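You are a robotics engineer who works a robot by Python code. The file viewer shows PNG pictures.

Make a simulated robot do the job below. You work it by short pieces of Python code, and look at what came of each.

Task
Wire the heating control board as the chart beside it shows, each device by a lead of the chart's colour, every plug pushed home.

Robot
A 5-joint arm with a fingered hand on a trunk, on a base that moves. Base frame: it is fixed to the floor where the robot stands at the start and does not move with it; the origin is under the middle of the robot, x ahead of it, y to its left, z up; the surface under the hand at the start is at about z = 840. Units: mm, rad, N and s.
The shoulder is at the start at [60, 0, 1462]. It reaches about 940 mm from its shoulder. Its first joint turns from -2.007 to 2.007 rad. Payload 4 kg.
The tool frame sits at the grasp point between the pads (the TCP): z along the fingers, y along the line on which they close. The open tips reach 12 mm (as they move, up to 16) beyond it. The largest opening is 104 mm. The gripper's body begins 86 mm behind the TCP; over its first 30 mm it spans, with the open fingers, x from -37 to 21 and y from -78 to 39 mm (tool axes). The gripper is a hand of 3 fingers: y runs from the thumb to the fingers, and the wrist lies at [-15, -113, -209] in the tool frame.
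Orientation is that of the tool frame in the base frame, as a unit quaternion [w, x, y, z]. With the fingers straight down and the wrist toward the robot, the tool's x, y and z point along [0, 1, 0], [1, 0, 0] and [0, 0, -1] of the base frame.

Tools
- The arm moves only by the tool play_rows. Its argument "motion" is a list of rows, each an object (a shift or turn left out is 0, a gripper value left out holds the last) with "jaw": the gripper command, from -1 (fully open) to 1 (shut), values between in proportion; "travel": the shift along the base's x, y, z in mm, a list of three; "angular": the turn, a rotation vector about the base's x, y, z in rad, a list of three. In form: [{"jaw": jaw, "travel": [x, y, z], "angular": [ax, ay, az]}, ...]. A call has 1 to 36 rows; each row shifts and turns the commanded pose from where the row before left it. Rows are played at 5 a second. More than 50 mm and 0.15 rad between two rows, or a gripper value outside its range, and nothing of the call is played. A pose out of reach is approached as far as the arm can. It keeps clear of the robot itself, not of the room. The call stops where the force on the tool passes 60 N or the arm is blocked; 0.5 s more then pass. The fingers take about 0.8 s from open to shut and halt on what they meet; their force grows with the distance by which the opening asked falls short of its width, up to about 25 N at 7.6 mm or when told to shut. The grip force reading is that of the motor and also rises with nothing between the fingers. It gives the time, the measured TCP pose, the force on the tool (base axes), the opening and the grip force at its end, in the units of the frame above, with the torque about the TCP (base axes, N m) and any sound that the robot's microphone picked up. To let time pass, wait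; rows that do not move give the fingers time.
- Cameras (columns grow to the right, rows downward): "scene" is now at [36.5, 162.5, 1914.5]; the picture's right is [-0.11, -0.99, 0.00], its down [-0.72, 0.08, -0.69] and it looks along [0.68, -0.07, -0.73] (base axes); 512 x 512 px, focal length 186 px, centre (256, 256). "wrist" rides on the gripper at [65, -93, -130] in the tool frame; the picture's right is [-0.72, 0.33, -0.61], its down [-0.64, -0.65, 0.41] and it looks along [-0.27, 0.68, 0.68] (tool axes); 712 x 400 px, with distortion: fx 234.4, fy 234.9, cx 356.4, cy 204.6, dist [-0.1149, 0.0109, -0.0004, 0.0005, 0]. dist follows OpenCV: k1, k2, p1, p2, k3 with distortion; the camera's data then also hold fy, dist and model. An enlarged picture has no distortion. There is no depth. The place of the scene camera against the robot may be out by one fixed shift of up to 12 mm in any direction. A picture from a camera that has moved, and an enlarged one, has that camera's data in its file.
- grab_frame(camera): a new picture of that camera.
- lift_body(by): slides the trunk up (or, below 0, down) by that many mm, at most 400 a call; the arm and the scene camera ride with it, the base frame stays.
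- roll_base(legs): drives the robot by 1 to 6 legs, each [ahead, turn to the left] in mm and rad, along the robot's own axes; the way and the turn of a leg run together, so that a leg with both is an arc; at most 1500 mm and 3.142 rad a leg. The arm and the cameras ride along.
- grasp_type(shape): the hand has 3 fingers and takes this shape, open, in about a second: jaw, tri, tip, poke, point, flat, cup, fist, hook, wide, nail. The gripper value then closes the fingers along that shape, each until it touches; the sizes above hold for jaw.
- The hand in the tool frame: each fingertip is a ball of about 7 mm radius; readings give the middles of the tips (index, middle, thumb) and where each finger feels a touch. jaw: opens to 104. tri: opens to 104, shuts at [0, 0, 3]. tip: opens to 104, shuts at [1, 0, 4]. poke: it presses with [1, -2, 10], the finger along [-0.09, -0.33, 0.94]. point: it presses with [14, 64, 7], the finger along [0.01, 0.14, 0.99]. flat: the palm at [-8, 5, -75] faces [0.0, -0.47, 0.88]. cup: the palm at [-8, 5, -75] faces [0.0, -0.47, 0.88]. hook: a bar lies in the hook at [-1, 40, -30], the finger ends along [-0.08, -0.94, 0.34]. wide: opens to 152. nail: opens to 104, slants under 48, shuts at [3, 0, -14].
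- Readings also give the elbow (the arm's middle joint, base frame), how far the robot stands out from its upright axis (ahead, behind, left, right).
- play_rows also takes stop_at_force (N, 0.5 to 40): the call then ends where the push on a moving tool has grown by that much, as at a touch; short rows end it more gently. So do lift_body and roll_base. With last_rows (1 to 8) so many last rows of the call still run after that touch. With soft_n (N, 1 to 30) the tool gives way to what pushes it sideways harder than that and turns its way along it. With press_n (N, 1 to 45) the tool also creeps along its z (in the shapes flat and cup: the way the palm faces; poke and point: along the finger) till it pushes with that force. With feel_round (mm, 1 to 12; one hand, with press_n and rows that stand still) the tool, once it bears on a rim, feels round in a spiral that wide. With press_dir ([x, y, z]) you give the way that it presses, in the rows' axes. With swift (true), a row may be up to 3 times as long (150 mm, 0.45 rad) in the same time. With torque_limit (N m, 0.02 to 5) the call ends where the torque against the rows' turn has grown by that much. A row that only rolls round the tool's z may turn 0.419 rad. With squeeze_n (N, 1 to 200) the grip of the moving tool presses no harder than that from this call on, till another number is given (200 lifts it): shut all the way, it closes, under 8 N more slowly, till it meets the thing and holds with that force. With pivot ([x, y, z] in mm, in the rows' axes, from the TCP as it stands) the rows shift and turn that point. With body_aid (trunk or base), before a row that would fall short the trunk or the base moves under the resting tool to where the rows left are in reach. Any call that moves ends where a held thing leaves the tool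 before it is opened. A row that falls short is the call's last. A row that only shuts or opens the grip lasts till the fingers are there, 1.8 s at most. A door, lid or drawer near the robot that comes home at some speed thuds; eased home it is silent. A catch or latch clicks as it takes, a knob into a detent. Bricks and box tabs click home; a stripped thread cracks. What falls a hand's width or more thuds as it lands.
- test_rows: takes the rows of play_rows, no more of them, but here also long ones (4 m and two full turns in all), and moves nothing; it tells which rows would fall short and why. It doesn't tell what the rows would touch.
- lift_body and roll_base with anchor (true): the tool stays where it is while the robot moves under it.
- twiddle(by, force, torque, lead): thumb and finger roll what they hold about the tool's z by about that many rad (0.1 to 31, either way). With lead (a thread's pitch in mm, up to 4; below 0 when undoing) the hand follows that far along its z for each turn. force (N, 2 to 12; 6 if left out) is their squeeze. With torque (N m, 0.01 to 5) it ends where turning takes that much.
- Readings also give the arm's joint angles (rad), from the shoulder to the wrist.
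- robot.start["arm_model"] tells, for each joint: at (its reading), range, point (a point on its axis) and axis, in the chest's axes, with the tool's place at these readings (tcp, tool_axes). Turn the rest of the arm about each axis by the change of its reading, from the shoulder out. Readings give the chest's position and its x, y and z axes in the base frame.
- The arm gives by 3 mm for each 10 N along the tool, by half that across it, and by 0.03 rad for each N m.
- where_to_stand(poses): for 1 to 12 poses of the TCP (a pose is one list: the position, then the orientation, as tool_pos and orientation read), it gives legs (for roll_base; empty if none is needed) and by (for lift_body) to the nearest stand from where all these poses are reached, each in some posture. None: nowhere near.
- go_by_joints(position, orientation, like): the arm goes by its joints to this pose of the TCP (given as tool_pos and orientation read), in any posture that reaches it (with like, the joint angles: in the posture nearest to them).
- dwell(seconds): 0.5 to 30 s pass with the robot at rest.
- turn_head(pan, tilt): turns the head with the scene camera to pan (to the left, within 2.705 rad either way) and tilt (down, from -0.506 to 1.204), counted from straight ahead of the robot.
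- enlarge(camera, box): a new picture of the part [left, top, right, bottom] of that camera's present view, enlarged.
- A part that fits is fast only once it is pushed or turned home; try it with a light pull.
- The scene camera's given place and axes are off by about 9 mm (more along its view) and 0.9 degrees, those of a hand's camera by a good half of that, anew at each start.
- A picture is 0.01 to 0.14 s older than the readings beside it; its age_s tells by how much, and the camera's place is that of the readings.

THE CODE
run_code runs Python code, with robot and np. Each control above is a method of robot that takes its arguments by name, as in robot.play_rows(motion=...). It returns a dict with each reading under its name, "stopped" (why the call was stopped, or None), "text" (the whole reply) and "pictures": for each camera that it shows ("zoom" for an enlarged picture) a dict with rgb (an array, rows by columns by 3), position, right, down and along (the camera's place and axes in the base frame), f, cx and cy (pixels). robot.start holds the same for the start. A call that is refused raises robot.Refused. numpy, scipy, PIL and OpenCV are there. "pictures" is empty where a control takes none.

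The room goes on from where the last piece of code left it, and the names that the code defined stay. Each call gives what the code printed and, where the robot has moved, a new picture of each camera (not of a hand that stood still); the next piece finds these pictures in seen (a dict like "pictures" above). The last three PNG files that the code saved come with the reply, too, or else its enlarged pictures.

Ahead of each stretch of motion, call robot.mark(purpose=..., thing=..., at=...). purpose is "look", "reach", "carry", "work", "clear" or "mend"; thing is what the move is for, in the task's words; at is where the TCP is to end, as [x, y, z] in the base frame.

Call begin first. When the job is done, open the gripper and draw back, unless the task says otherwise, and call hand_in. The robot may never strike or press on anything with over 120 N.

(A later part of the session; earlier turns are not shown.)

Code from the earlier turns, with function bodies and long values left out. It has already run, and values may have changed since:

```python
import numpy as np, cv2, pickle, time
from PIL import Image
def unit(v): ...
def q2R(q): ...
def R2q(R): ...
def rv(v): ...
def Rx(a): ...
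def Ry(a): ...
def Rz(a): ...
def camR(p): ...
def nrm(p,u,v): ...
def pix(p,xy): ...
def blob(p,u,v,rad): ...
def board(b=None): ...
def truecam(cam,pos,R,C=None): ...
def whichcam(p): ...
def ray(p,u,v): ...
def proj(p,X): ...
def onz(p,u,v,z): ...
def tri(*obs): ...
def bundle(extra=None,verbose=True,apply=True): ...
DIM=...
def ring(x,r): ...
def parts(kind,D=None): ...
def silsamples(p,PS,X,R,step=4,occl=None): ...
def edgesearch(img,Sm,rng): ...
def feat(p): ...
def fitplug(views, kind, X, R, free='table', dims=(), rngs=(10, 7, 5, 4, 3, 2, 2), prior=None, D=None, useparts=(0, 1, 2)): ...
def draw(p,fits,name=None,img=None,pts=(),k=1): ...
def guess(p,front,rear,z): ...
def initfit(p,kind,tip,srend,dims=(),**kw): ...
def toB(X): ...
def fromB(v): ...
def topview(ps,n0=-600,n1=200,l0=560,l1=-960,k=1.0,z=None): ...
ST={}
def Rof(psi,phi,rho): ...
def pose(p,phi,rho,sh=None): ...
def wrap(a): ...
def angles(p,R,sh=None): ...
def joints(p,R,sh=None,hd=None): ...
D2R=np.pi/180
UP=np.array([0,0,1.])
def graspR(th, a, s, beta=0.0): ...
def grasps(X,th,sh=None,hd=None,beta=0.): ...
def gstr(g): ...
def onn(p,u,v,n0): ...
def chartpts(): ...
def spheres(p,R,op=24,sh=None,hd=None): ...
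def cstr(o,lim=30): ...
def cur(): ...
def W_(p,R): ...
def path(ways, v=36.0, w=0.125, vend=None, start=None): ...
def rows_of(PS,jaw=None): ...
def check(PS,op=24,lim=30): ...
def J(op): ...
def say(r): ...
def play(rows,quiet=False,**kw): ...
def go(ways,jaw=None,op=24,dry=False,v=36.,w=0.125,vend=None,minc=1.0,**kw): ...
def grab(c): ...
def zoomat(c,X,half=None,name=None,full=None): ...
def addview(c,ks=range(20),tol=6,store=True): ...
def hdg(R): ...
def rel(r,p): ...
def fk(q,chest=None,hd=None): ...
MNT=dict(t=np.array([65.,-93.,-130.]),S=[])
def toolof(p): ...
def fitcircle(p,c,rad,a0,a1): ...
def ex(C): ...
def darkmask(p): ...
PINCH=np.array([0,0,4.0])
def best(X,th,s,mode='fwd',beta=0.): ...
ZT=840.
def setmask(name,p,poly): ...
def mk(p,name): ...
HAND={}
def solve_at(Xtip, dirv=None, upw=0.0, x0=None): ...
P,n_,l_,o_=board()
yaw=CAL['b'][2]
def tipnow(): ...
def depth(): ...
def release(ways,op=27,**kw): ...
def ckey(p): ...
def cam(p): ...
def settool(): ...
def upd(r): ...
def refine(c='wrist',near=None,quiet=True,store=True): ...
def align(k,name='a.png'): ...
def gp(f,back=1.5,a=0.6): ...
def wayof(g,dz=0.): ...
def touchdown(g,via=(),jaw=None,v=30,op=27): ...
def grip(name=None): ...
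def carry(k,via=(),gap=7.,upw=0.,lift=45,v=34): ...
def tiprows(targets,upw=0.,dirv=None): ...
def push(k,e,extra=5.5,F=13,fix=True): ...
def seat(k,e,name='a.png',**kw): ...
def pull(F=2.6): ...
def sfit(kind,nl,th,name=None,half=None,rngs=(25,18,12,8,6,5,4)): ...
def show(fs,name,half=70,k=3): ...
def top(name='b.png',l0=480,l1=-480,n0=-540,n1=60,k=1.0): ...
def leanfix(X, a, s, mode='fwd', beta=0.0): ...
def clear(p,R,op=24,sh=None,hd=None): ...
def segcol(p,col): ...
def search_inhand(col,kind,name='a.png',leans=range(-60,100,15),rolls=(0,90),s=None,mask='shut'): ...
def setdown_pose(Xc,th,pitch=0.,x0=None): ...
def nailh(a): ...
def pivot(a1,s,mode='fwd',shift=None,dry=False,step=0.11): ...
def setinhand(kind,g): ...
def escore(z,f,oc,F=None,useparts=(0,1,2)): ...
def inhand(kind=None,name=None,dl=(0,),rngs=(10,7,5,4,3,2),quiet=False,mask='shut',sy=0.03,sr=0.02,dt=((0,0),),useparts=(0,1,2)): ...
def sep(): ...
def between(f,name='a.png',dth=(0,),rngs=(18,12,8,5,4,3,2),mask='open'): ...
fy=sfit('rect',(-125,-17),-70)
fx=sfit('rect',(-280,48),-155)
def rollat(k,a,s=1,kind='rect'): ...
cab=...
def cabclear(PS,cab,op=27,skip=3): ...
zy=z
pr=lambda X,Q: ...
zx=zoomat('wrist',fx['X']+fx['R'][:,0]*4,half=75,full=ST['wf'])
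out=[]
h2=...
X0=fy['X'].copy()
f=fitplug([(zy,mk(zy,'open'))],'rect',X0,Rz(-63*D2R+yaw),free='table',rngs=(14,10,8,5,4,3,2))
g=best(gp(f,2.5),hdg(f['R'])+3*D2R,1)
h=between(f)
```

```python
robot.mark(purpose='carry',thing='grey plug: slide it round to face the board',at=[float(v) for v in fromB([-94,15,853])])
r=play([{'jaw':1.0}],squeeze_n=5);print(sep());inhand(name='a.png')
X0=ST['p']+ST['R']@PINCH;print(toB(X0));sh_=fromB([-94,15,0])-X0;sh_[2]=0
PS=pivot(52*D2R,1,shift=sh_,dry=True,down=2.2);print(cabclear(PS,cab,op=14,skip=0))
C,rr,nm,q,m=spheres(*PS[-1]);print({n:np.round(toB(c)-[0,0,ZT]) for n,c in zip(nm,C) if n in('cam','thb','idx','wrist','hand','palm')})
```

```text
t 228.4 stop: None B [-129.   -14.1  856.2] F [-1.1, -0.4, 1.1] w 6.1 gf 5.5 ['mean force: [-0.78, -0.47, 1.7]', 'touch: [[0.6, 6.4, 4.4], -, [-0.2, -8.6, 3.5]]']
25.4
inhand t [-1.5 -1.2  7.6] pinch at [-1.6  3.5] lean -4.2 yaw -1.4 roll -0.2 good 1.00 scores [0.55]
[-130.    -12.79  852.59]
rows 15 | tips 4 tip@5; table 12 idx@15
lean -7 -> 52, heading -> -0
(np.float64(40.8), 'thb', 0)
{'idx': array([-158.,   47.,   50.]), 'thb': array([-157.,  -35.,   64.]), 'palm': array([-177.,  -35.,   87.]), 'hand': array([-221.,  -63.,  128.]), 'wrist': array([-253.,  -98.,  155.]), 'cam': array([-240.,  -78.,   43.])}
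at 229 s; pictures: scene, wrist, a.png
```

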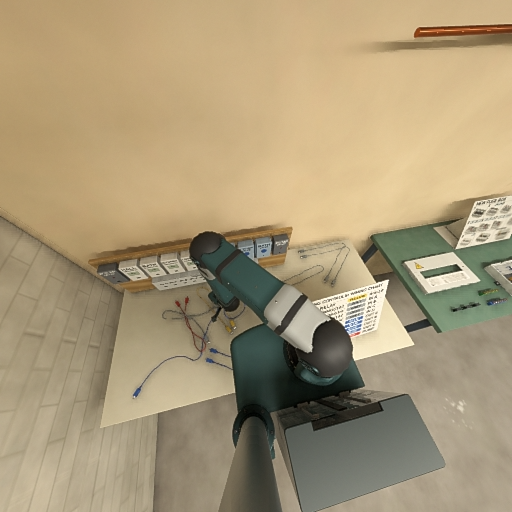

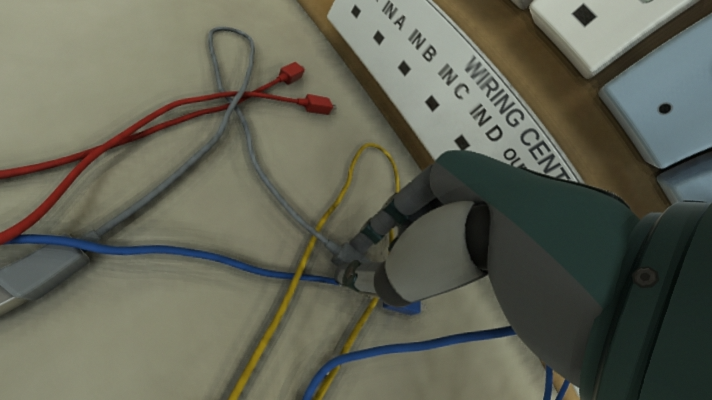

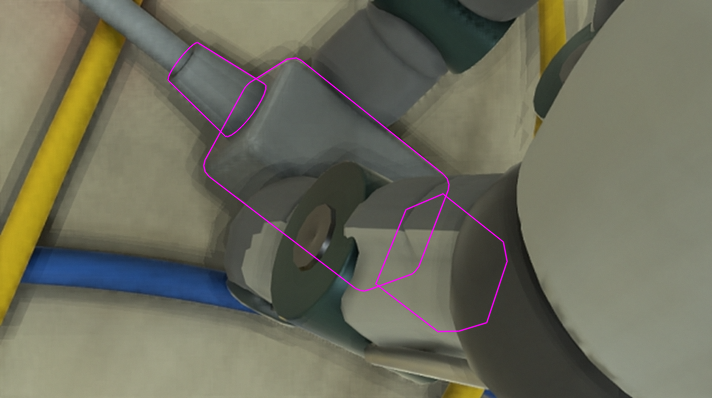

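```python
cp=ST['p']+ST['R']@MNT['t'];z=zoomat('scene',cp);im=draw(z,[],k=2,pts=[cp,cp+[0,0,-22],cp+n_*22,cp+l_*22]);Image.fromarray(im).save('a.png');print(toB(cp))
```

```text
[-235.34  -15.5   993.04]
at 229 s; pictures: a.png
```

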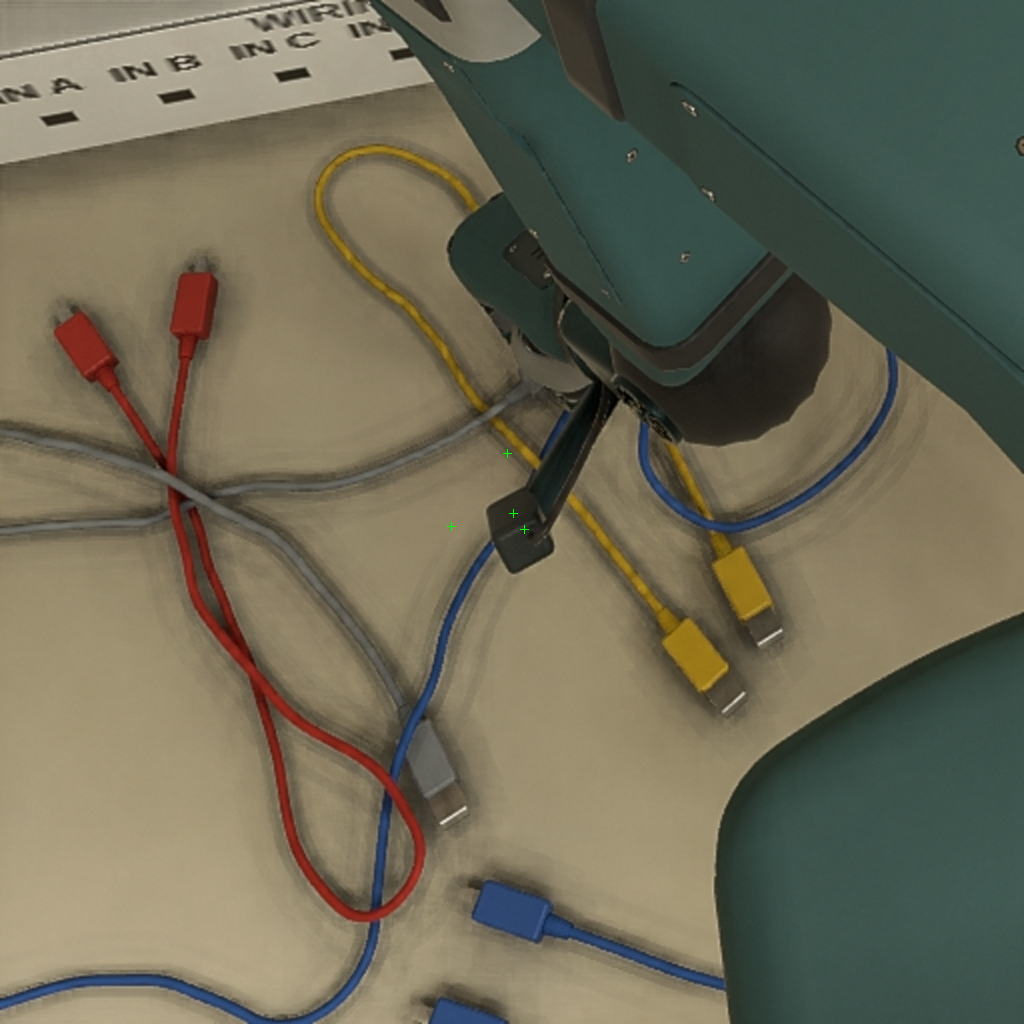

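```python
open('lib20.py','w').write('''
def pivot(a1,s,mode='fwd',shift=None,dry=False,step=0.12,down=0.3,bump=0.,reopen=None,pw=1.):
    X0=ST['p']+ST['R']@PINCH;z=ST['R'][:,2];y=ST['R'][:,1];e=unit(np.cross(s*y,UP));a0=np.arctan2(z@e,-z[2])
    sh=np.zeros(3) if shift is None else np.array(shift,float);N=max(2,int(np.ceil(abs(a1-a0)*1.7/step)),int(np.linalg.norm(sh)/14));PS=[]
    for t in np.linspace(0,1,N+1):
        a=a0+(a1-a0)*t**pw
        g=leanfix(X0+sh*t+[0,0,nailh(a)-nailh(a0)+np.interp(t,[0,0.08,0.3,0.55,1],[0,bump,bump,-down,-down])],a,s,mode);PS.append((g['p'],g['R']))
    check(PS,14);print('lean %.0f -> %.0f, heading -> %.0f'%(a0/D2R,a1/D2R,np.degrees(wrap(g['th']-board()[1][1]))))
    if dry: return PS
    r=play(rows_of(PS,1.0),squeeze_n=5)
    return g
''');exec(open('lib20.py').read())
g=pivot(53*D2R,1,shift=sh_,down=2.4,bump=1.3);print(sep())
setinhand('rect',g);inhand(name='a.png',dl=(0,-10,-20,10))
```

```text
rows 15 | tips 4 tip@15; table 12 idx@15
lean -7 -> 53, heading -> 0
t 232.0 stop: None B [-96.3  15.5 853.4] F [0.3, -0.5, 1.2] w 5.5 gf 5.2 ['touch: [[0.5, 7.6, 4.5], -, [-0.2, -7.6, 2.8]]']
19.9
inhand t [ 1.8 -1.3  6.3] pinch at [-1.1  2.3] lean 50.9 yaw -6.8 roll 2.4 good 0.88 scores [0.61, 0.34, 0.24, 0.62]
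at 232 s; pictures: scene, wrist, a.png
```

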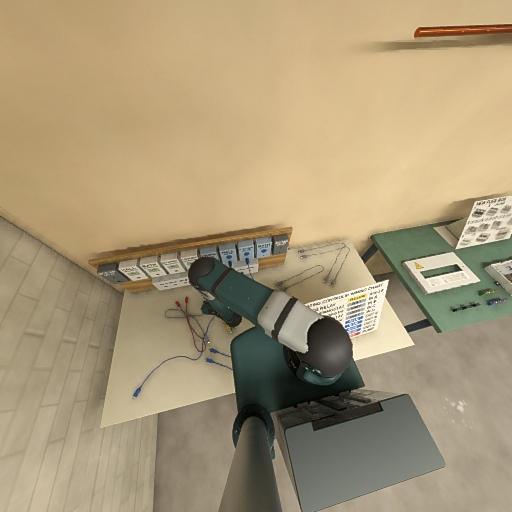

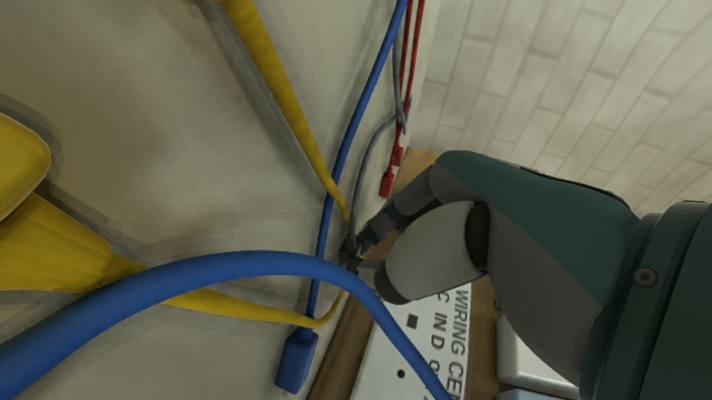

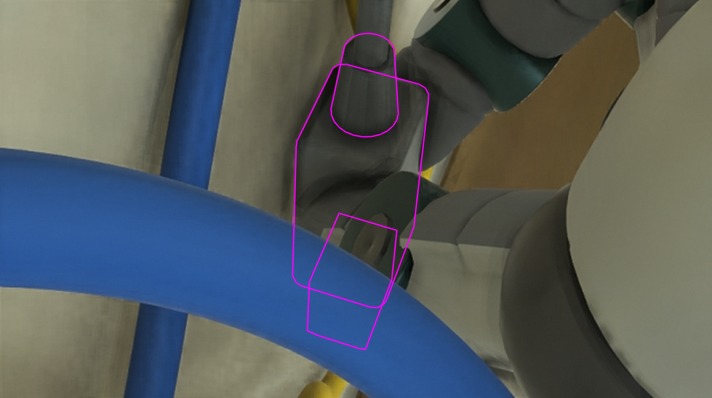

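```python
robot.mark(purpose='reach',thing='grey plug: fresh pinch',at=[float(v) for v in ST['p']])
fin=dict(HAND['f']);r=play([{'jaw':J(22)},{}],squeeze_n=200)
f=dict(kind='rect',X=fin['X']*[1,1,0]+[0,0,ZT+6.35],R=Rz(hdg(fin['R'])))
h=between(f,dth=(0,-10,-20,10))
z=zoomat('scene',f['X']);draw(z,[h],'b.png',k=2)
```

```text
t 233.7 stop: None B [-96.3  15.6 853. ] F [-0.4, -0.8, -0.1] w 21.6 gf 0.1 ['mean force: [-0.03, 0.11, 0.12]']
between: t [-2.9 -0.7 14.6] along 9.5 yaw -26.1 heading -25.5 scores [0.56, 0.55, 0.58, 0.56]
at 234 s; pictures: scene, wrist, a.png, b.png
```

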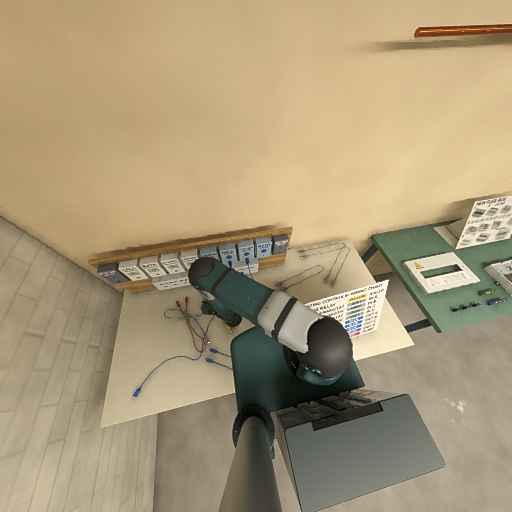

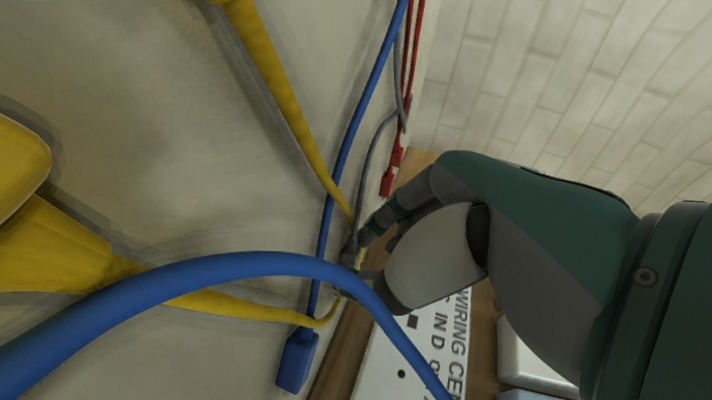

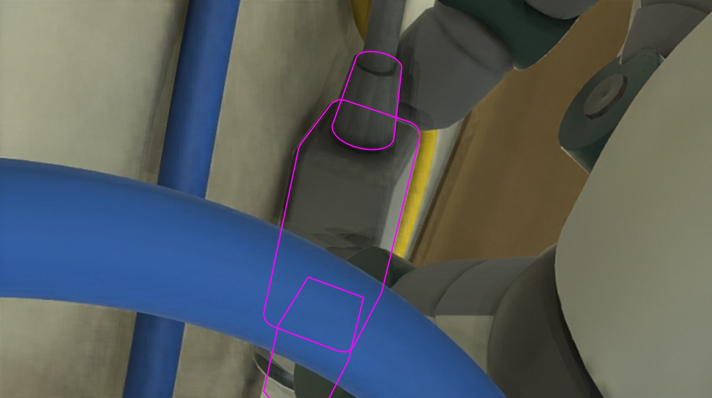

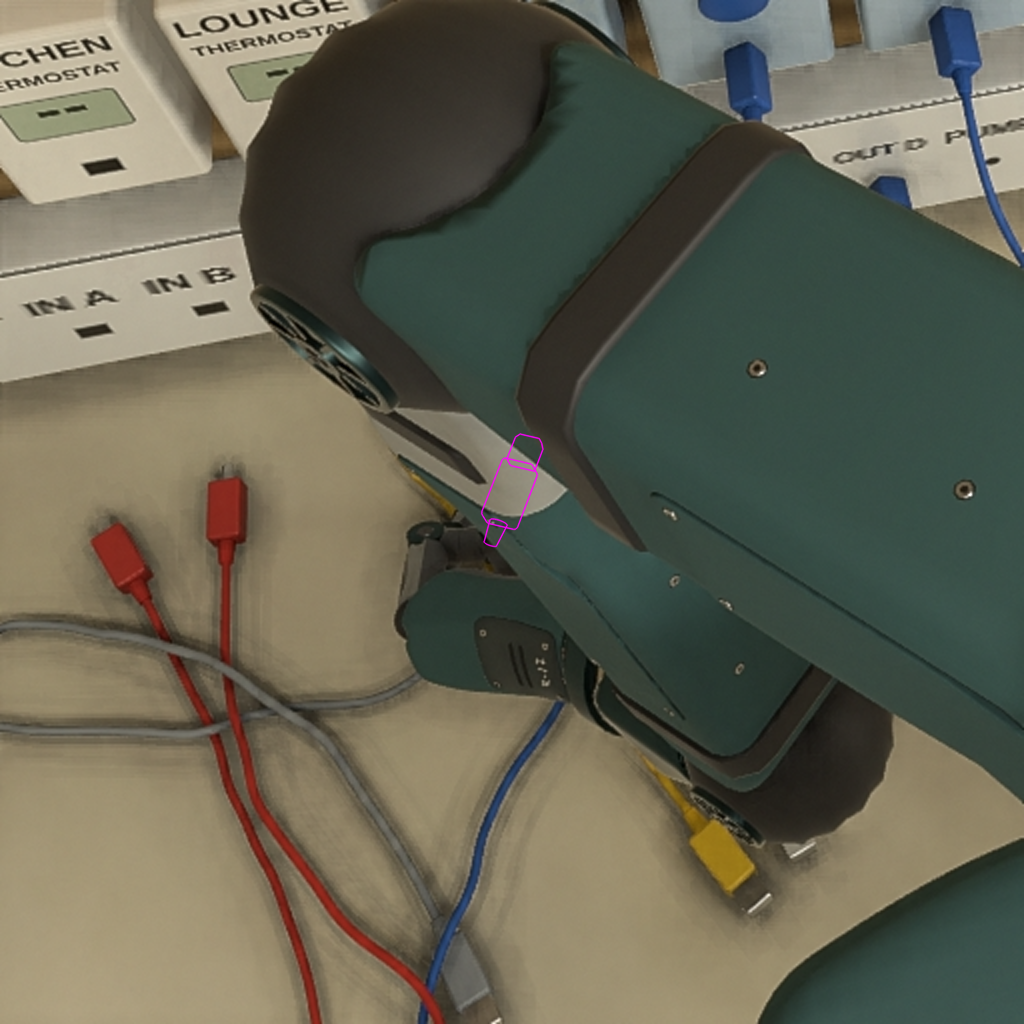

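```python
open('lib21.py','w').write('''
def flat(pts,a,s=1,mode='fwd',n=None,jaw=None,z=None,**kw):
    # slide the pinch point along the table through pts (base xy), ending with lean a
    X0=ST['p']+ST['R']@PINCH;zz=ST['R'][:,2];y=ST['R'][:,1];e=unit(np.cross(s*y,UP));a0=np.arctan2(zz@e,-zz[2])
    Q=np.array([X0[:2]]+[np.array(p)[:2] for p in pts]);d=np.r_[0,np.cumsum(np.linalg.norm(np.diff(Q,axis=0),axis=1))];n=n or max(2,int(np.ceil(d[-1]/7)),int(np.ceil(abs(a-a0)*1.7/0.12)));PS=[]
    for t in np.linspace(0,1,n+1):
        aa=a0+(a-a0)*t;g=leanfix(np.r_[np.interp(t*d[-1],d,Q[:,0]),np.interp(t*d[-1],d,Q[:,1]),X0[2]+nailh(aa)-nailh(a0)+(0 if z is None else z*t)],aa,s,mode);PS.append((g['p'],g['R']))
    check(PS,22);print('heading suited',round(np.degrees(wrap(g['th']-yaw)),1));play(rows_of(PS,jaw),**kw);return g
''');exec(open('lib21.py').read())
Xb=toB(h['X']);print(Xb,toB(ST['p']+ST['R']@PINCH))
robot.mark(purpose='reach',thing='grey plug: line it up between the fingers',at=[float(v) for v in fromB([Xb[0]+5,Xb[1]+26,853])])
g=flat([fromB([Xb[0],Xb[1]+5,0]),fromB([Xb[0]+5,Xb[1]+26,0])],53*D2R)
f=dict(kind='rect',X=fromB([Xb[0]+6,Xb[1]+22,ZT+6.35]),R=Rz(yaw-10*D2R));h=between(f,dth=(0,-10,10))
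```

```text
[-83.31  15.14 846.35] [-93.56  15.7  850.38]
rows 5 | tips 3 tip@1; table 11 idx@1
heading suited 1.3
t 235.2 stop: None B [-82.8  41.  853.4] F [0.4, -1.1, 0.1] w 21.7 gf 0.1 []
between: t [-4.1 -2.5 16.6] along 12.5 yaw -22.0 heading -20.6 scores [0.54, 0.56, 0.54]
at 235 s; pictures: scene, wrist, a.png
```

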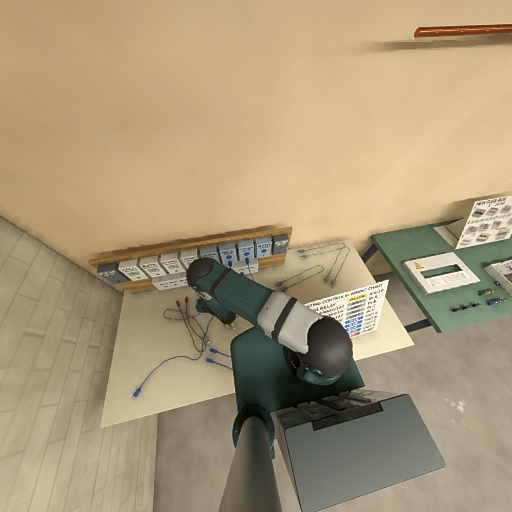

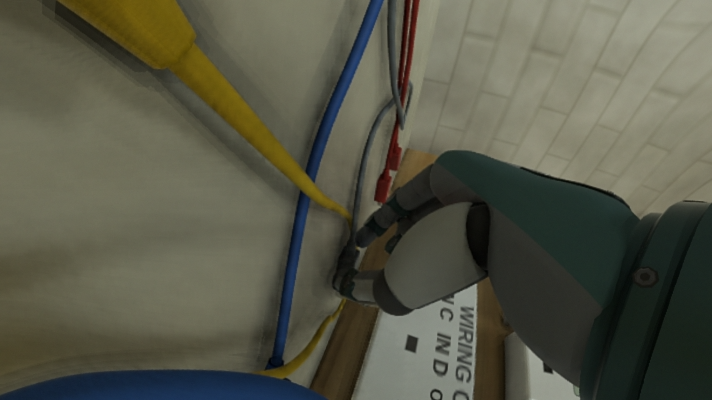

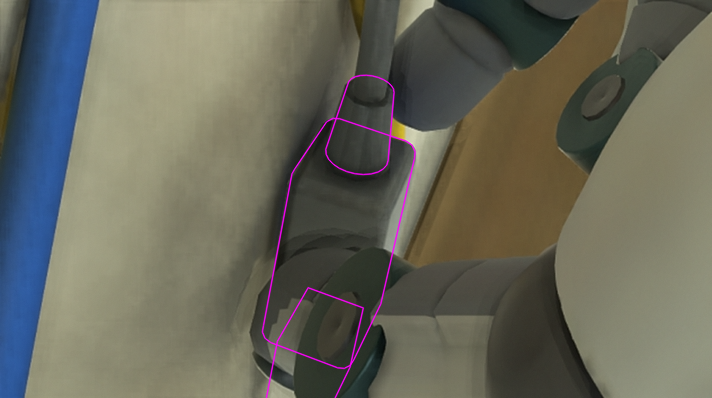

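```python
Xb=toB(h['X']);print(Xb,toB(ST['p']+ST['R']@PINCH))
g=flat([fromB([Xb[0]+3,Xb[1]+1,0]),fromB([Xb[0]+7,Xb[1]+17,0])],52*D2R)
f=dict(kind='rect',X=fromB([Xb[0]+7,Xb[1]+14,ZT+6.35]),R=Rz(yaw-14*D2R));h=between(f,dth=(0,-8,8));print(toB(h['X']))
```

```text
[-66.58  38.63 846.35] [-79.15  40.81 850.63]
rows 5 | tips 3 tip@1; table 11 idx@1
heading suited 0.5
t 237.1 stop: None B [-62.   55.8 852.5] F [-0.9, -0.2, 0.4] w 22.4 gf 0.1 []
between: t [-4.1 -1.3 15.8] along 11.7 yaw -18.1 heading -17.6 scores [0.65, 0.65, 0.65]
[-47.54  54.34 846.35]
at 237 s; pictures: scene, wrist, a.png
```

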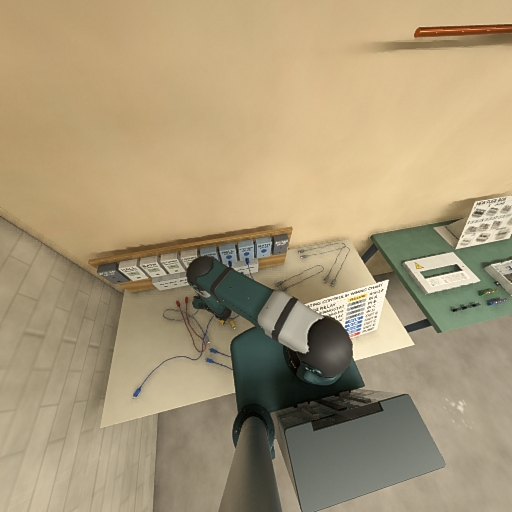

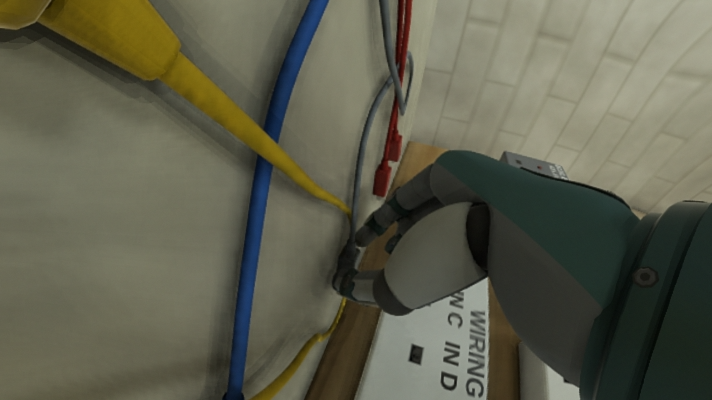

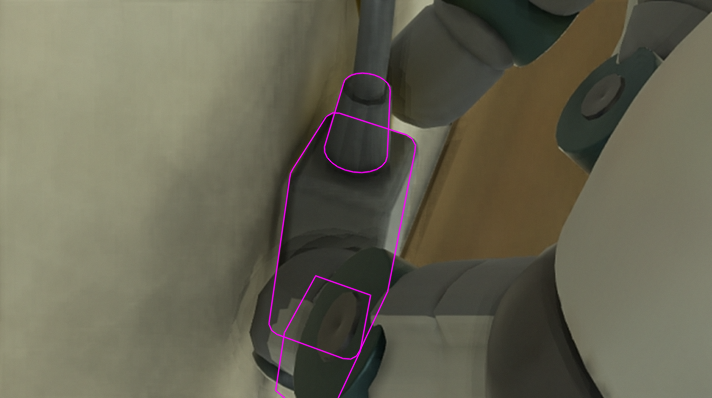

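```python
z=zoomat('wrist',ST['p']+ST['R']@[0,0,8],half=60,full=ST['wf']);oc=mk(z,'open');cp=cam(z)[0];ims=[]
ft=np.array(ST['r']['fingertips']);print(ft);FT=ST['p']+ft@ST['R'].T
for d in (0,4,8,12):
    X0=h['X']+unit(cp-h['X'])*d;dv=unit(cp-X0)
    f=fitplug([(z,oc)],'rect',X0,h['R'],free='all',rngs=(6,4,3,2,2),useparts=(0,2),prior=lambda X,Q:np.r_[(X-X0)@dv/0.05,Q[2,1]/0.02])
    t=ST['R'].T@(f['X']-ST['p']);M=ST['R'].T@f['R']
    print(d,np.round(toB(f['X']),1),'hd %.1f pitch %.1f'%(np.degrees(hdg(f['R'])-yaw),np.degrees(f['R'][2,0])),'med %.2f good %.2f'%(f['med'],f['good']),'score %.2f'%escore(z,f,oc,useparts=(0,2)),'fingers in plug frame',np.round((FT[[0,2]]-f['X'])@f['R'],1).tolist())
    zz=dict(z);zz['rgb']=np.clip(z['rgb']*1.9,0,255).astype(np.uint8);ims.append(draw(zz,[f],k=2)[:,460:940])
Image.fromarray(np.hstack(ims+[draw(zz,[],k=2)[:,460:940]])).save('a.png')
```

```text
[[  0.   18.    4.4]
 [ -9.1  -4.3 -46.7]
 [  0.3 -18.5   3.4]]
0 [-47.4  54.1 846.7] hd -24.3 pitch 2.1 med 0.31 good 0.81 score 0.76 fingers in plug frame [[-18.7, 13.1, 3.3], [-4.2, -20.4, 5.2]]
4 [-50.7  52.1 847.4] hd -17.7 pitch 0.6 med 0.26 good 0.69 score 0.80 fingers in plug frame [[-14.6, 17.9, 2.7], [-4.1, -17.1, 3.3]]
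8 [-54.   49.8 848.1] hd -17.3 pitch 0.5 med 0.17 good 0.87 score 0.82 fingers in plug frame [[-12.1, 21.0, 2.7], [-1.8, -14.0, 1.9]]
12 [-57.1  47.4 849. ] hd -18.7 pitch 1.0 med 0.16 good 0.85 score 0.83 fingers in plug frame [[-10.4, 24.0, 2.9], [0.7, -10.8, 0.7]]
at 237 s; pictures: none, as the robot has not moved
```

```python
Xp=toB(ST['p']+ST['R']@PINCH)
g=flat([fromB([Xp[0]-0.5,Xp[1]-3,0]),fromB([Xp[0]+4,Xp[1]-4.2,0])],52*D2R,n=2,z=0.3)
r=play([{'jaw':1.0}],squeeze_n=200);print(sep())
setinhand('rect',g);inhand(name='a.png',dl=(0,-8,8),dt=((0,0),(4,0)),useparts=(0,2))
```

```text
rows 2 | tips 3 tip@1; table 11 idx@1
heading suited -0.1
t 237.8 stop: None B [-59.7  51.2 853.9] F [0.0, 0.4, 0.5] w 22.3 gf 0.0 []
t 239.1 stop: None B [-59.7  51.5 852.7] F [-0.2, 2.5, 3.0] w 4.2 gf 25.0 ['mean force: [-0.13, 0.96, 2.05]', 'touch: [[1.3, 7.8, 4.1], -, [-2.4, -7.5, 5.0]]']
23.1
inhand t [-1.7 -1.1  9.2] pinch at [-4.7  2.6] lean 50.9 yaw -6.2 roll 8.8 good 0.96 scores [0.63, 0.63, 0.48, 0.49, 0.77, 0.77]
at 239 s; pictures: scene, wrist, a.png
```

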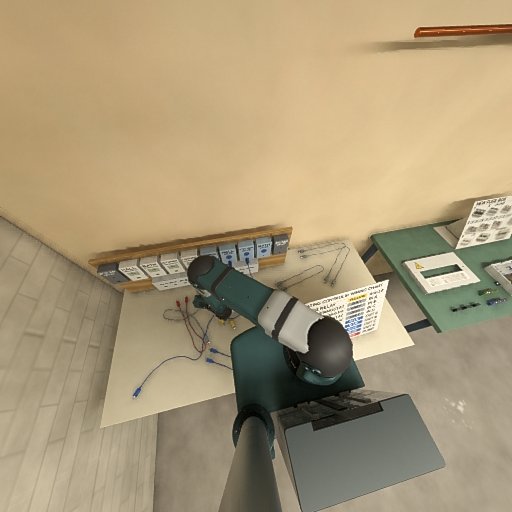

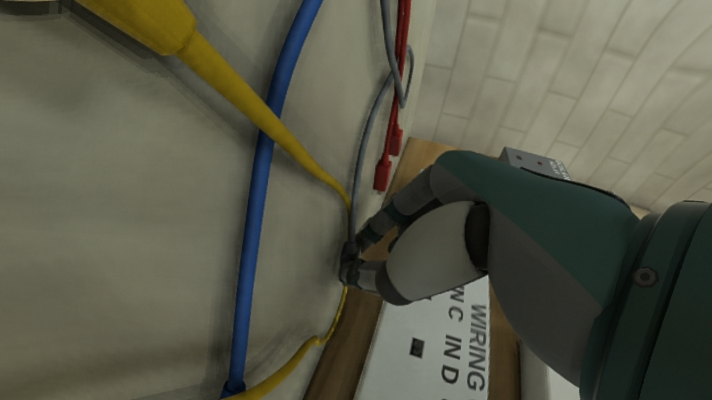

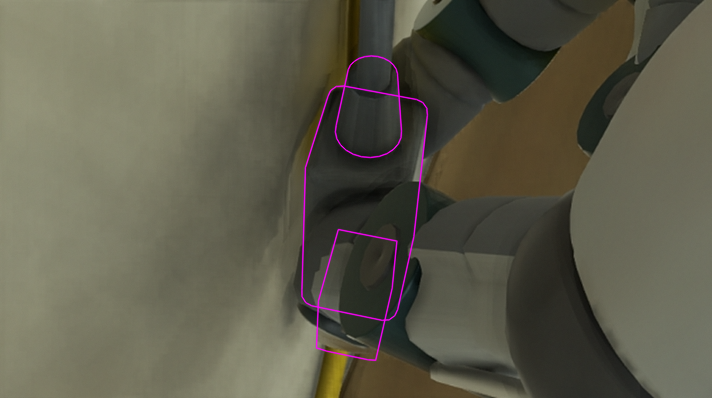

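```python
c=cur();x,R=solve_at(P[13]-n_*9,x0=c);Q=R@HAND['M'];print(np.round(x,2),toB(x[:3]),'roll',np.degrees(np.arctan2(Q[2,1],Q[2,2])))
w1=c.copy();w1[:3]+=-n_*4+UP*22
xm=x.copy();xm[:3]-=n_*10;xm[2]-=4
robot.mark(purpose='carry',thing='grey plug to IN C',at=[float(v) for v in x[:3]])
go([w1,xm,x],op=14,v=22,vend=3);print(sep())
refine(near=P[13]);inhand(name='a.png',dl=(0,-5,5),useparts=(0,2))
```

```text
[836.7  111.93 920.48   0.68  -1.29] [-44.14  76.18 920.48] roll -20.661884242571038
rows 7 | tips 12 tip@1; table 21 idx@1
t 241.1 stop: None B [-43.3  75.6 920.1] F [-0.2, -0.4, 0.0] w 3.7 gf 24.6 ['touch: [[0.9, 6.9, 4.2], -, [-4.2, -7.0, 3.2]]']
   miss [ 0.8 -0.8  0. ] [-6.  3.  3.]
21.8
wrist refined by [14] [ 0.3  0.3 -0.5] [ 0.  -0.2 -0.1] res 0.00
inhand t [-2.1 -0.   7.6] pinch at [-3.1  1.8] lean 52.2 yaw 6.6 roll 18.2 good 0.98 scores [0.43, 0.6, 0.53]
at 241 s; pictures: scene, wrist, a.png
```

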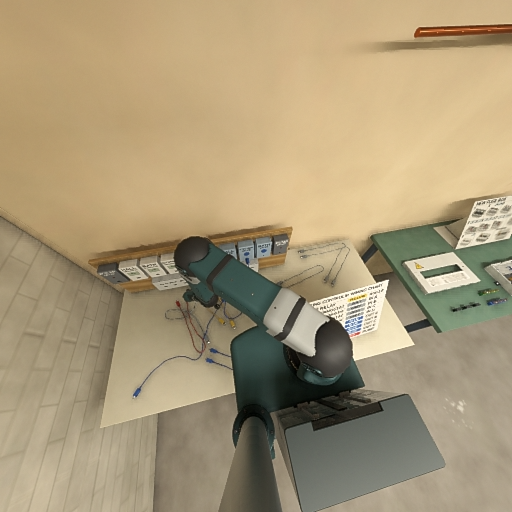

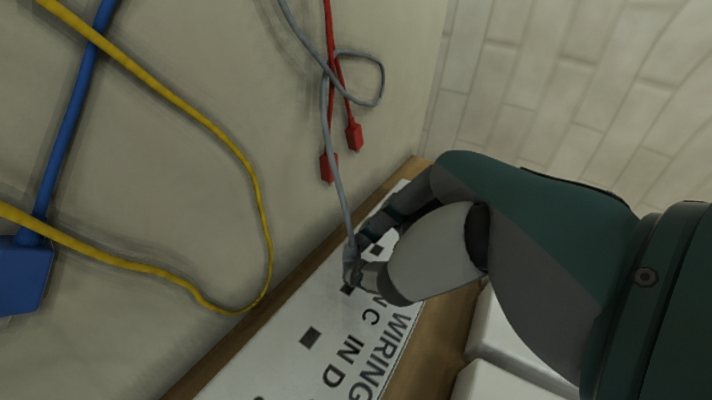

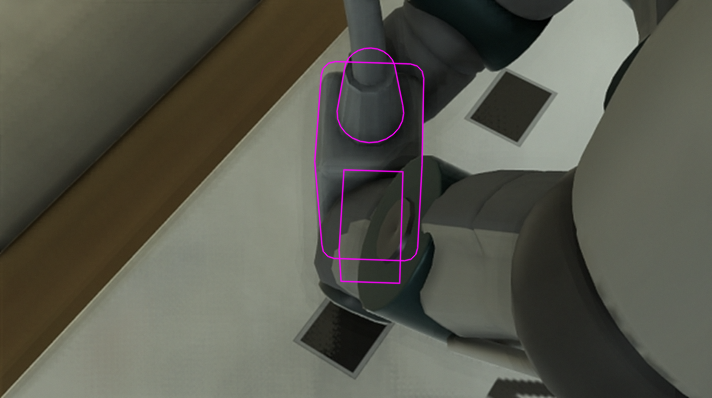

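```python
print(ST['r']['fingertips'])
z=zoomat('wrist',ST['p']+ST['R']@[0,0,6],half=59.5,full=ST['wf'])
zz=dict(z);zz['rgb']=np.clip(255*(z['rgb']/140.)**0.9,0,255).astype(np.uint8)
Image.fromarray(draw(zz,[],k=3)[60:1150,700:1500]).save('a.png')
zs=zoomat('scene',P[13]-n_*30);draw(zs,[HAND['f']],'b.png',k=2)
```

```text
[[1.6, 10.9, 5.2], [-8.6, -1.6, -59.2], [-4.7, -10.9, 2.8]]
at 241 s; pictures: a.png, b.png
```

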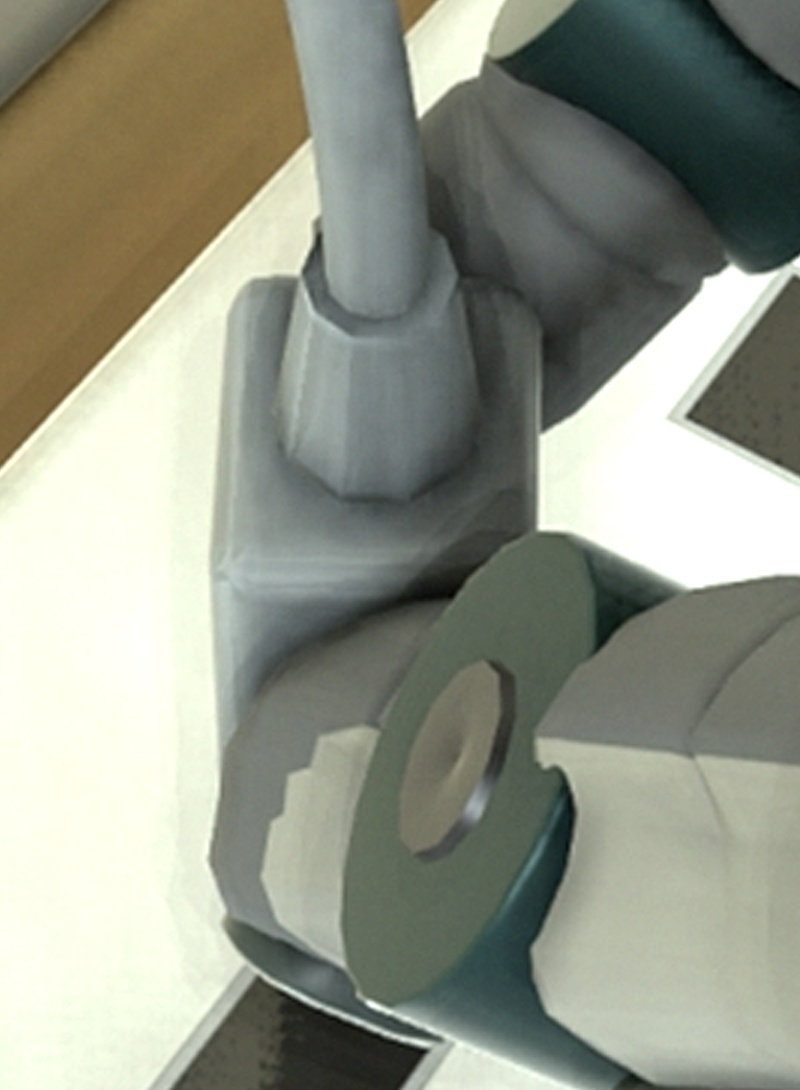

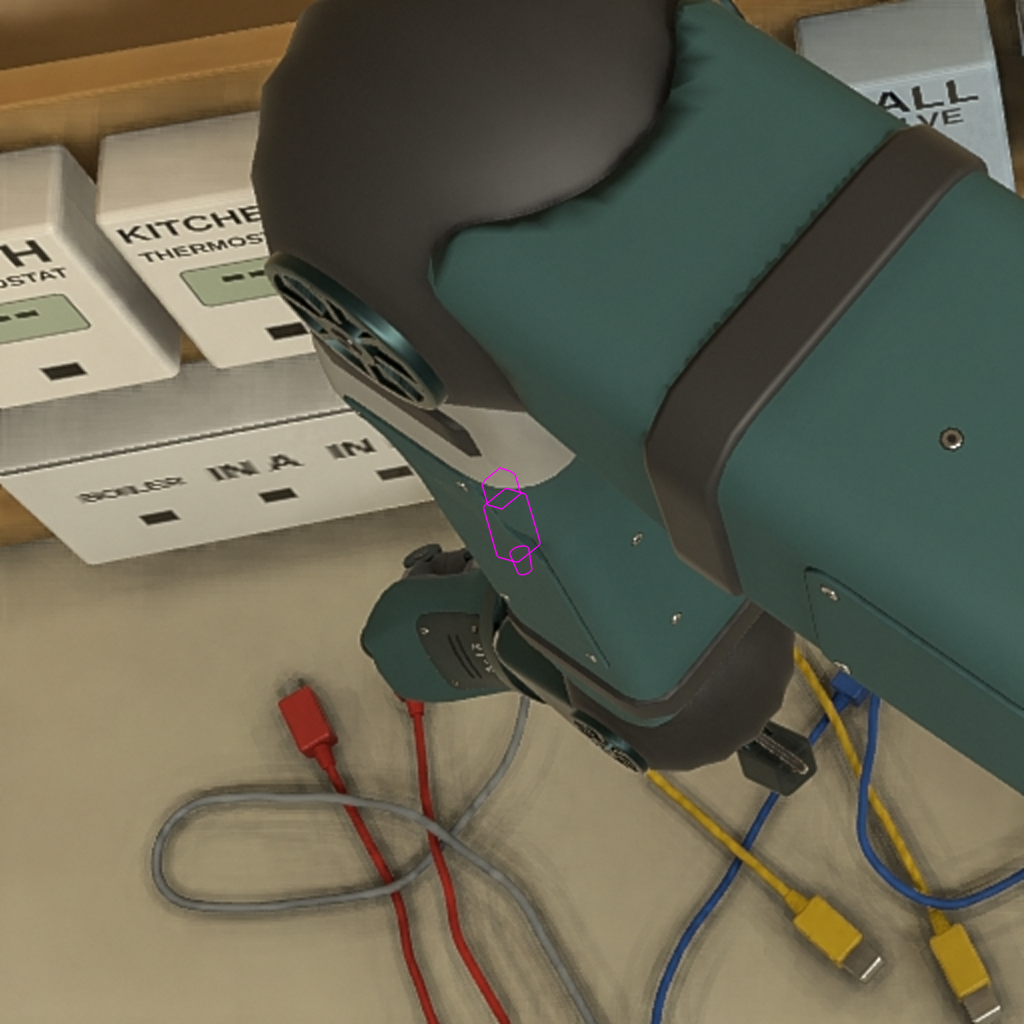

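```python
open('lib22.py','w').write('''
_sil0=globals().get('_sil0',silsamples)
def silsamples(p,PS,X,R,step=4,occl=None):
    S=_sil0(p,PS,X,R,step,occl);cp=(cam(p)[0]-X)@R;out=[]
    if len(S)==0: return S
    u=proj(p,X+PS[2]@R.T);c=u[24:].mean(0);cb=u[:24].mean(0);d=unit(cb-c);rad=np.linalg.norm(u[24:]-c,axis=1).max()
    keep=[]
    for s in S:   # drop body edges that the cord may cover
        q=s[4:6]-c
        keep.append(not(s[0]==0 and q@d<0 and abs(q[0]*d[1]-q[1]*d[0])<rad*1.1))
    S=S[np.array(keep)]
    if cp[0]<PS[2][:,0].min()-0.1*np.linalg.norm(cp):
        for a in range(24,48):
            b=24+(a-23)%24;q=(u[a]+u[b])/2;t=u[b]-u[a];nn=unit([t[1],-t[0]]);nn=nn*np.sign(nn@(q-c))
            if nn@d>0.3 and not(occl and occl(q)): out.append((2,a,b,0.5,q[0],q[1],nn[0],nn[1]))
    return np.r_[S,np.array(out)] if out else S
def feat(p):
    f=cv2.GaussianBlur(p['rgb'].astype(np.float32),(0,0),0.7);m=f.mean(2,keepdims=True)
    return np.concatenate([75*np.log(m+25),(f-m)/(m+40)*260],2)
def thumbmask(z,grow=0.):
    ft=np.array(ST['r']['fingertips']);base=mk(z,'shut' if ft[2,1]>-14 else 'open');c=ST['p']+ST['R']@ft[2];u=proj(z,c);rad=z['f']/np.linalg.norm(cam(z)[0]-c)*(9.3+grow)
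    return lambda q:base(q) or np.hypot(*(np.array(q)-u))<rad
def inhand(kind=None,name=None,dl=(0,),rngs=(7,5,4,3,2),quiet=False,dt=((0,0),),useparts=None,sl=0.05,line=False):
    kind=kind or HAND['kind'];t00=HAND['t'];M00=HAND['M']
    p,R=ST['p'],ST['R'];z=zoomat('wrist',p+R@(t00+M00[:,0]*4),half=59.5,full=ST['wf']);F=feat(z);oc=thumbmask(z)
    if useparts is None: useparts=(0,2) if M00[1,1]>0 else (0,1,2)
    ft=np.array(ST['r']['fingertips']);tm=(ft[0]+ft[2])/2;ln=unit(ft[0]-ft[2])*np.sign(M00[1,1]);out=[]
    for w in ((0,1) if line else (0,)):
      M1=rv(np.cross(M00[:,1],ln)*w)@M00
      for d in dl:
        for de,du in dt:
          Q=rv(M1[:,1]*d*D2R);M0=Q@M1;t0=tm+Q@(t00-tm)+M0@[de,0,du];t0=t0-M0[:,1]*((t0-tm)@M0[:,1])
          def prior(X,Q):
              t=R.T@(X-p);M=R.T@Q
              return np.r_[((t-tm-[0,0.2,0])@M[:,1])/0.03,ln@M[:,0]/(sl*0.6),ln@M[:,2]/(sl*0.6),(t-t0)/6]
          f=fitplug([(z,oc)],kind,p+R@t0,R@M0,free='all',rngs=rngs,prior=prior,useparts=useparts);f['sc']=escore(z,f,oc,F,useparts);out.append(f)
    f=max(out,key=lambda f:f['sc'])
    t=R.T@(f['X']-p);M=R.T@f['R'];HAND.update(kind=kind,t=t,M=M,z=z,f=f)
    HAND['tip']=t+M[:,0]*(DIM[kind]['L']/2+DIM[kind]['Lt']);pc=M.T@(tm-t)
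    if not quiet: print('inhand t',np.round(t,1),'pinch at',np.round(pc[[0,2]],1),'lean %.1f yaw %.1f roll %.1f'%(np.degrees(np.arctan2(M[2,0],abs(M[0,0]))),np.degrees(np.arcsin(M[1,0])),np.degrees(np.arcsin(M[1,2]))),'off line %.1f %.1f'%tuple(np.degrees(ln@M[:,[0,2]])),'sep %.1f'%np.linalg.norm(ft[0]-ft[2]),'scores',[round(float(o['sc']),2) for o in out])
    if name: bright(z,[f],name)
    return f
def bright(z,fs,name,pts=(),k=2):
    zz=dict(z);g=np.percentile(z['rgb'],90);zz['rgb']=np.clip(235*(z['rgb']/g)**0.75,0,255).astype(np.uint8);return draw(zz,fs,name,k=k,pts=pts)
def sockroll(k,x0=None):
    x,R=solve_at(P[k],x0=cur() if x0 is None else x0);Q=R@HAND['M'];return round(float(np.degrees(np.arctan2(Q[2,1],Q[2,2]))),1),np.round(x[3:],2),cstr(clear(x[:3],R,14))
''');exec(open('lib22.py').read())
for zz_,ff,oc in ((zx,h2,None),):
    c_=fitplug([(zz_,oc)],'rect',ff['X'],ff['R'],free='table',rngs=(4,3,2,2),dims=('Ls','r1','r2'),dw=0.2,useparts=(0,2));print({k:round(float(v),2) for k,v in c_['D'].items()})
f=inhand(name='a.png',dt=((0,0),(2,0),(4,0)),dl=(0,),line=True);print(sockroll(13))
```

```text
{'L': 27.8, 'W': 15.0, 'H': 12.7, 'r': 1.7, 'Lt': 13.0, 'wt': 11.6, 'ht': 8.2, 'ch': 1.2, 'Ls': 9.96, 'r1': 4.17, 'r2': 2.95, 'cl': 2.2}
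inhand t [-3.6 -0.1  9.5] pinch at [-5.6  1.9] lean 51.2 yaw 2.7 roll 17.1 off line -2.6 0.8 sep 22.8 scores [0.62, 0.62, 0.63, 0.62, 0.62, 0.62]
(-11.6, array([ 0.46, -1.04]), 'wc 26 tip')
at 241 s; pictures: a.png
```

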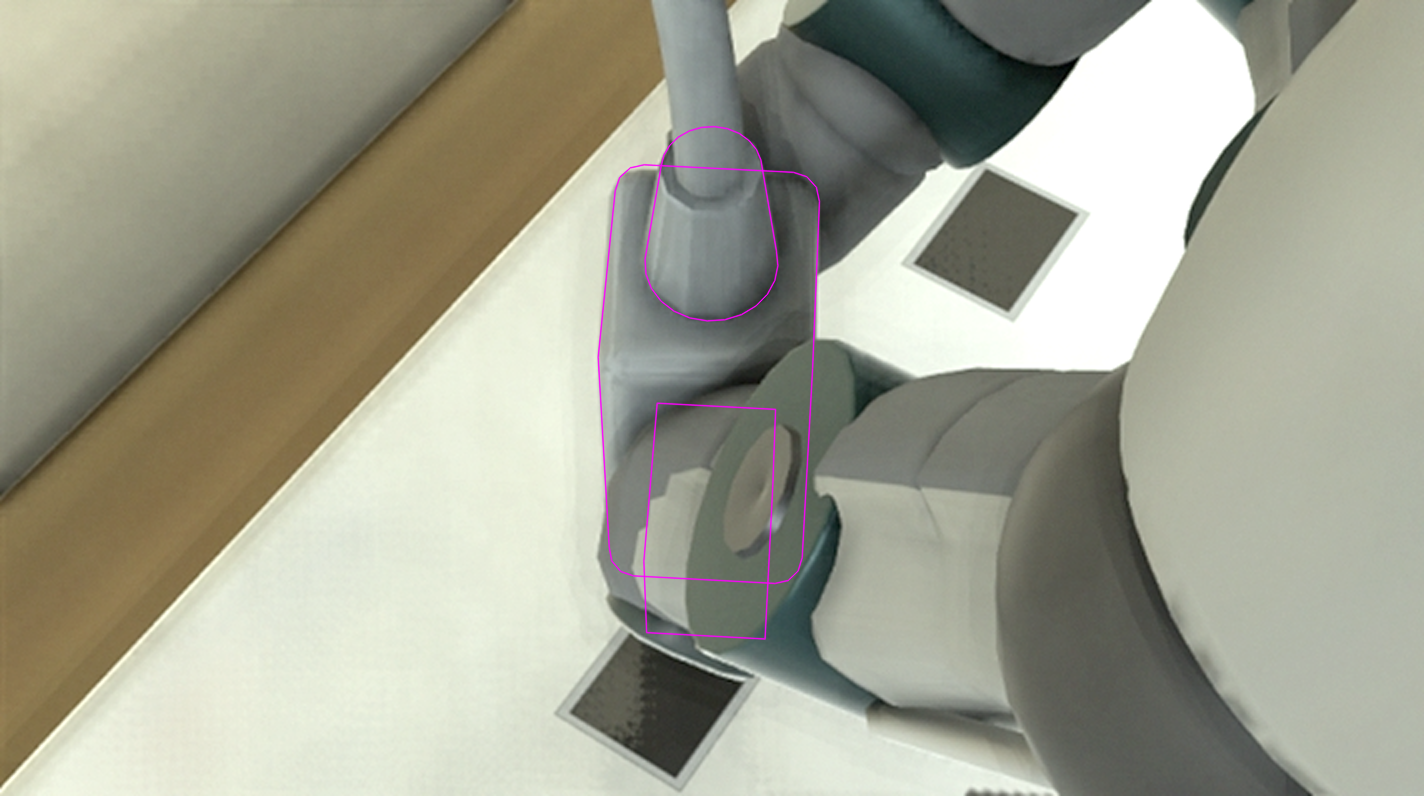

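```python
robot.mark(purpose='mend',thing='grey plug skew in the pinch: ease the squeeze',at=[float(v) for v in ST['p']])
r=play([{'jaw':1.0},{},{}],squeeze_n=7);print(r['fingertips'])
f=inhand(name='a.png',dt=((0,0),(2,0)),line=True);print(sockroll(13))
```

```text
t 242.3 stop: None B [-43.4  75.5 920.2] F [0.0, -0.7, 0.8] w 3.7 gf 7.1 ['mean force: [0.01, -0.06, -0.03]', 'touch: [[1.0, 7.3, 5.1], -, [0.3, -7.6, 3.6]]']
[[0.6, 11.5, 5.1], [-8.6, -1.6, -59.2], [-0.6, -14.0, 3.9]]
inhand t [-2.5 -0.8  9.4] pinch at [-5.4  1. ] lean 52.2 yaw 5.3 roll 15.1 off line 5.7 11.3 sep 25.6 scores [0.27, 0.26, 0.2, 0.16]
(-1.5, array([ 0.36, -0.93]), 'wc 25 tip')
at 242 s; pictures: scene, wrist, a.png
```

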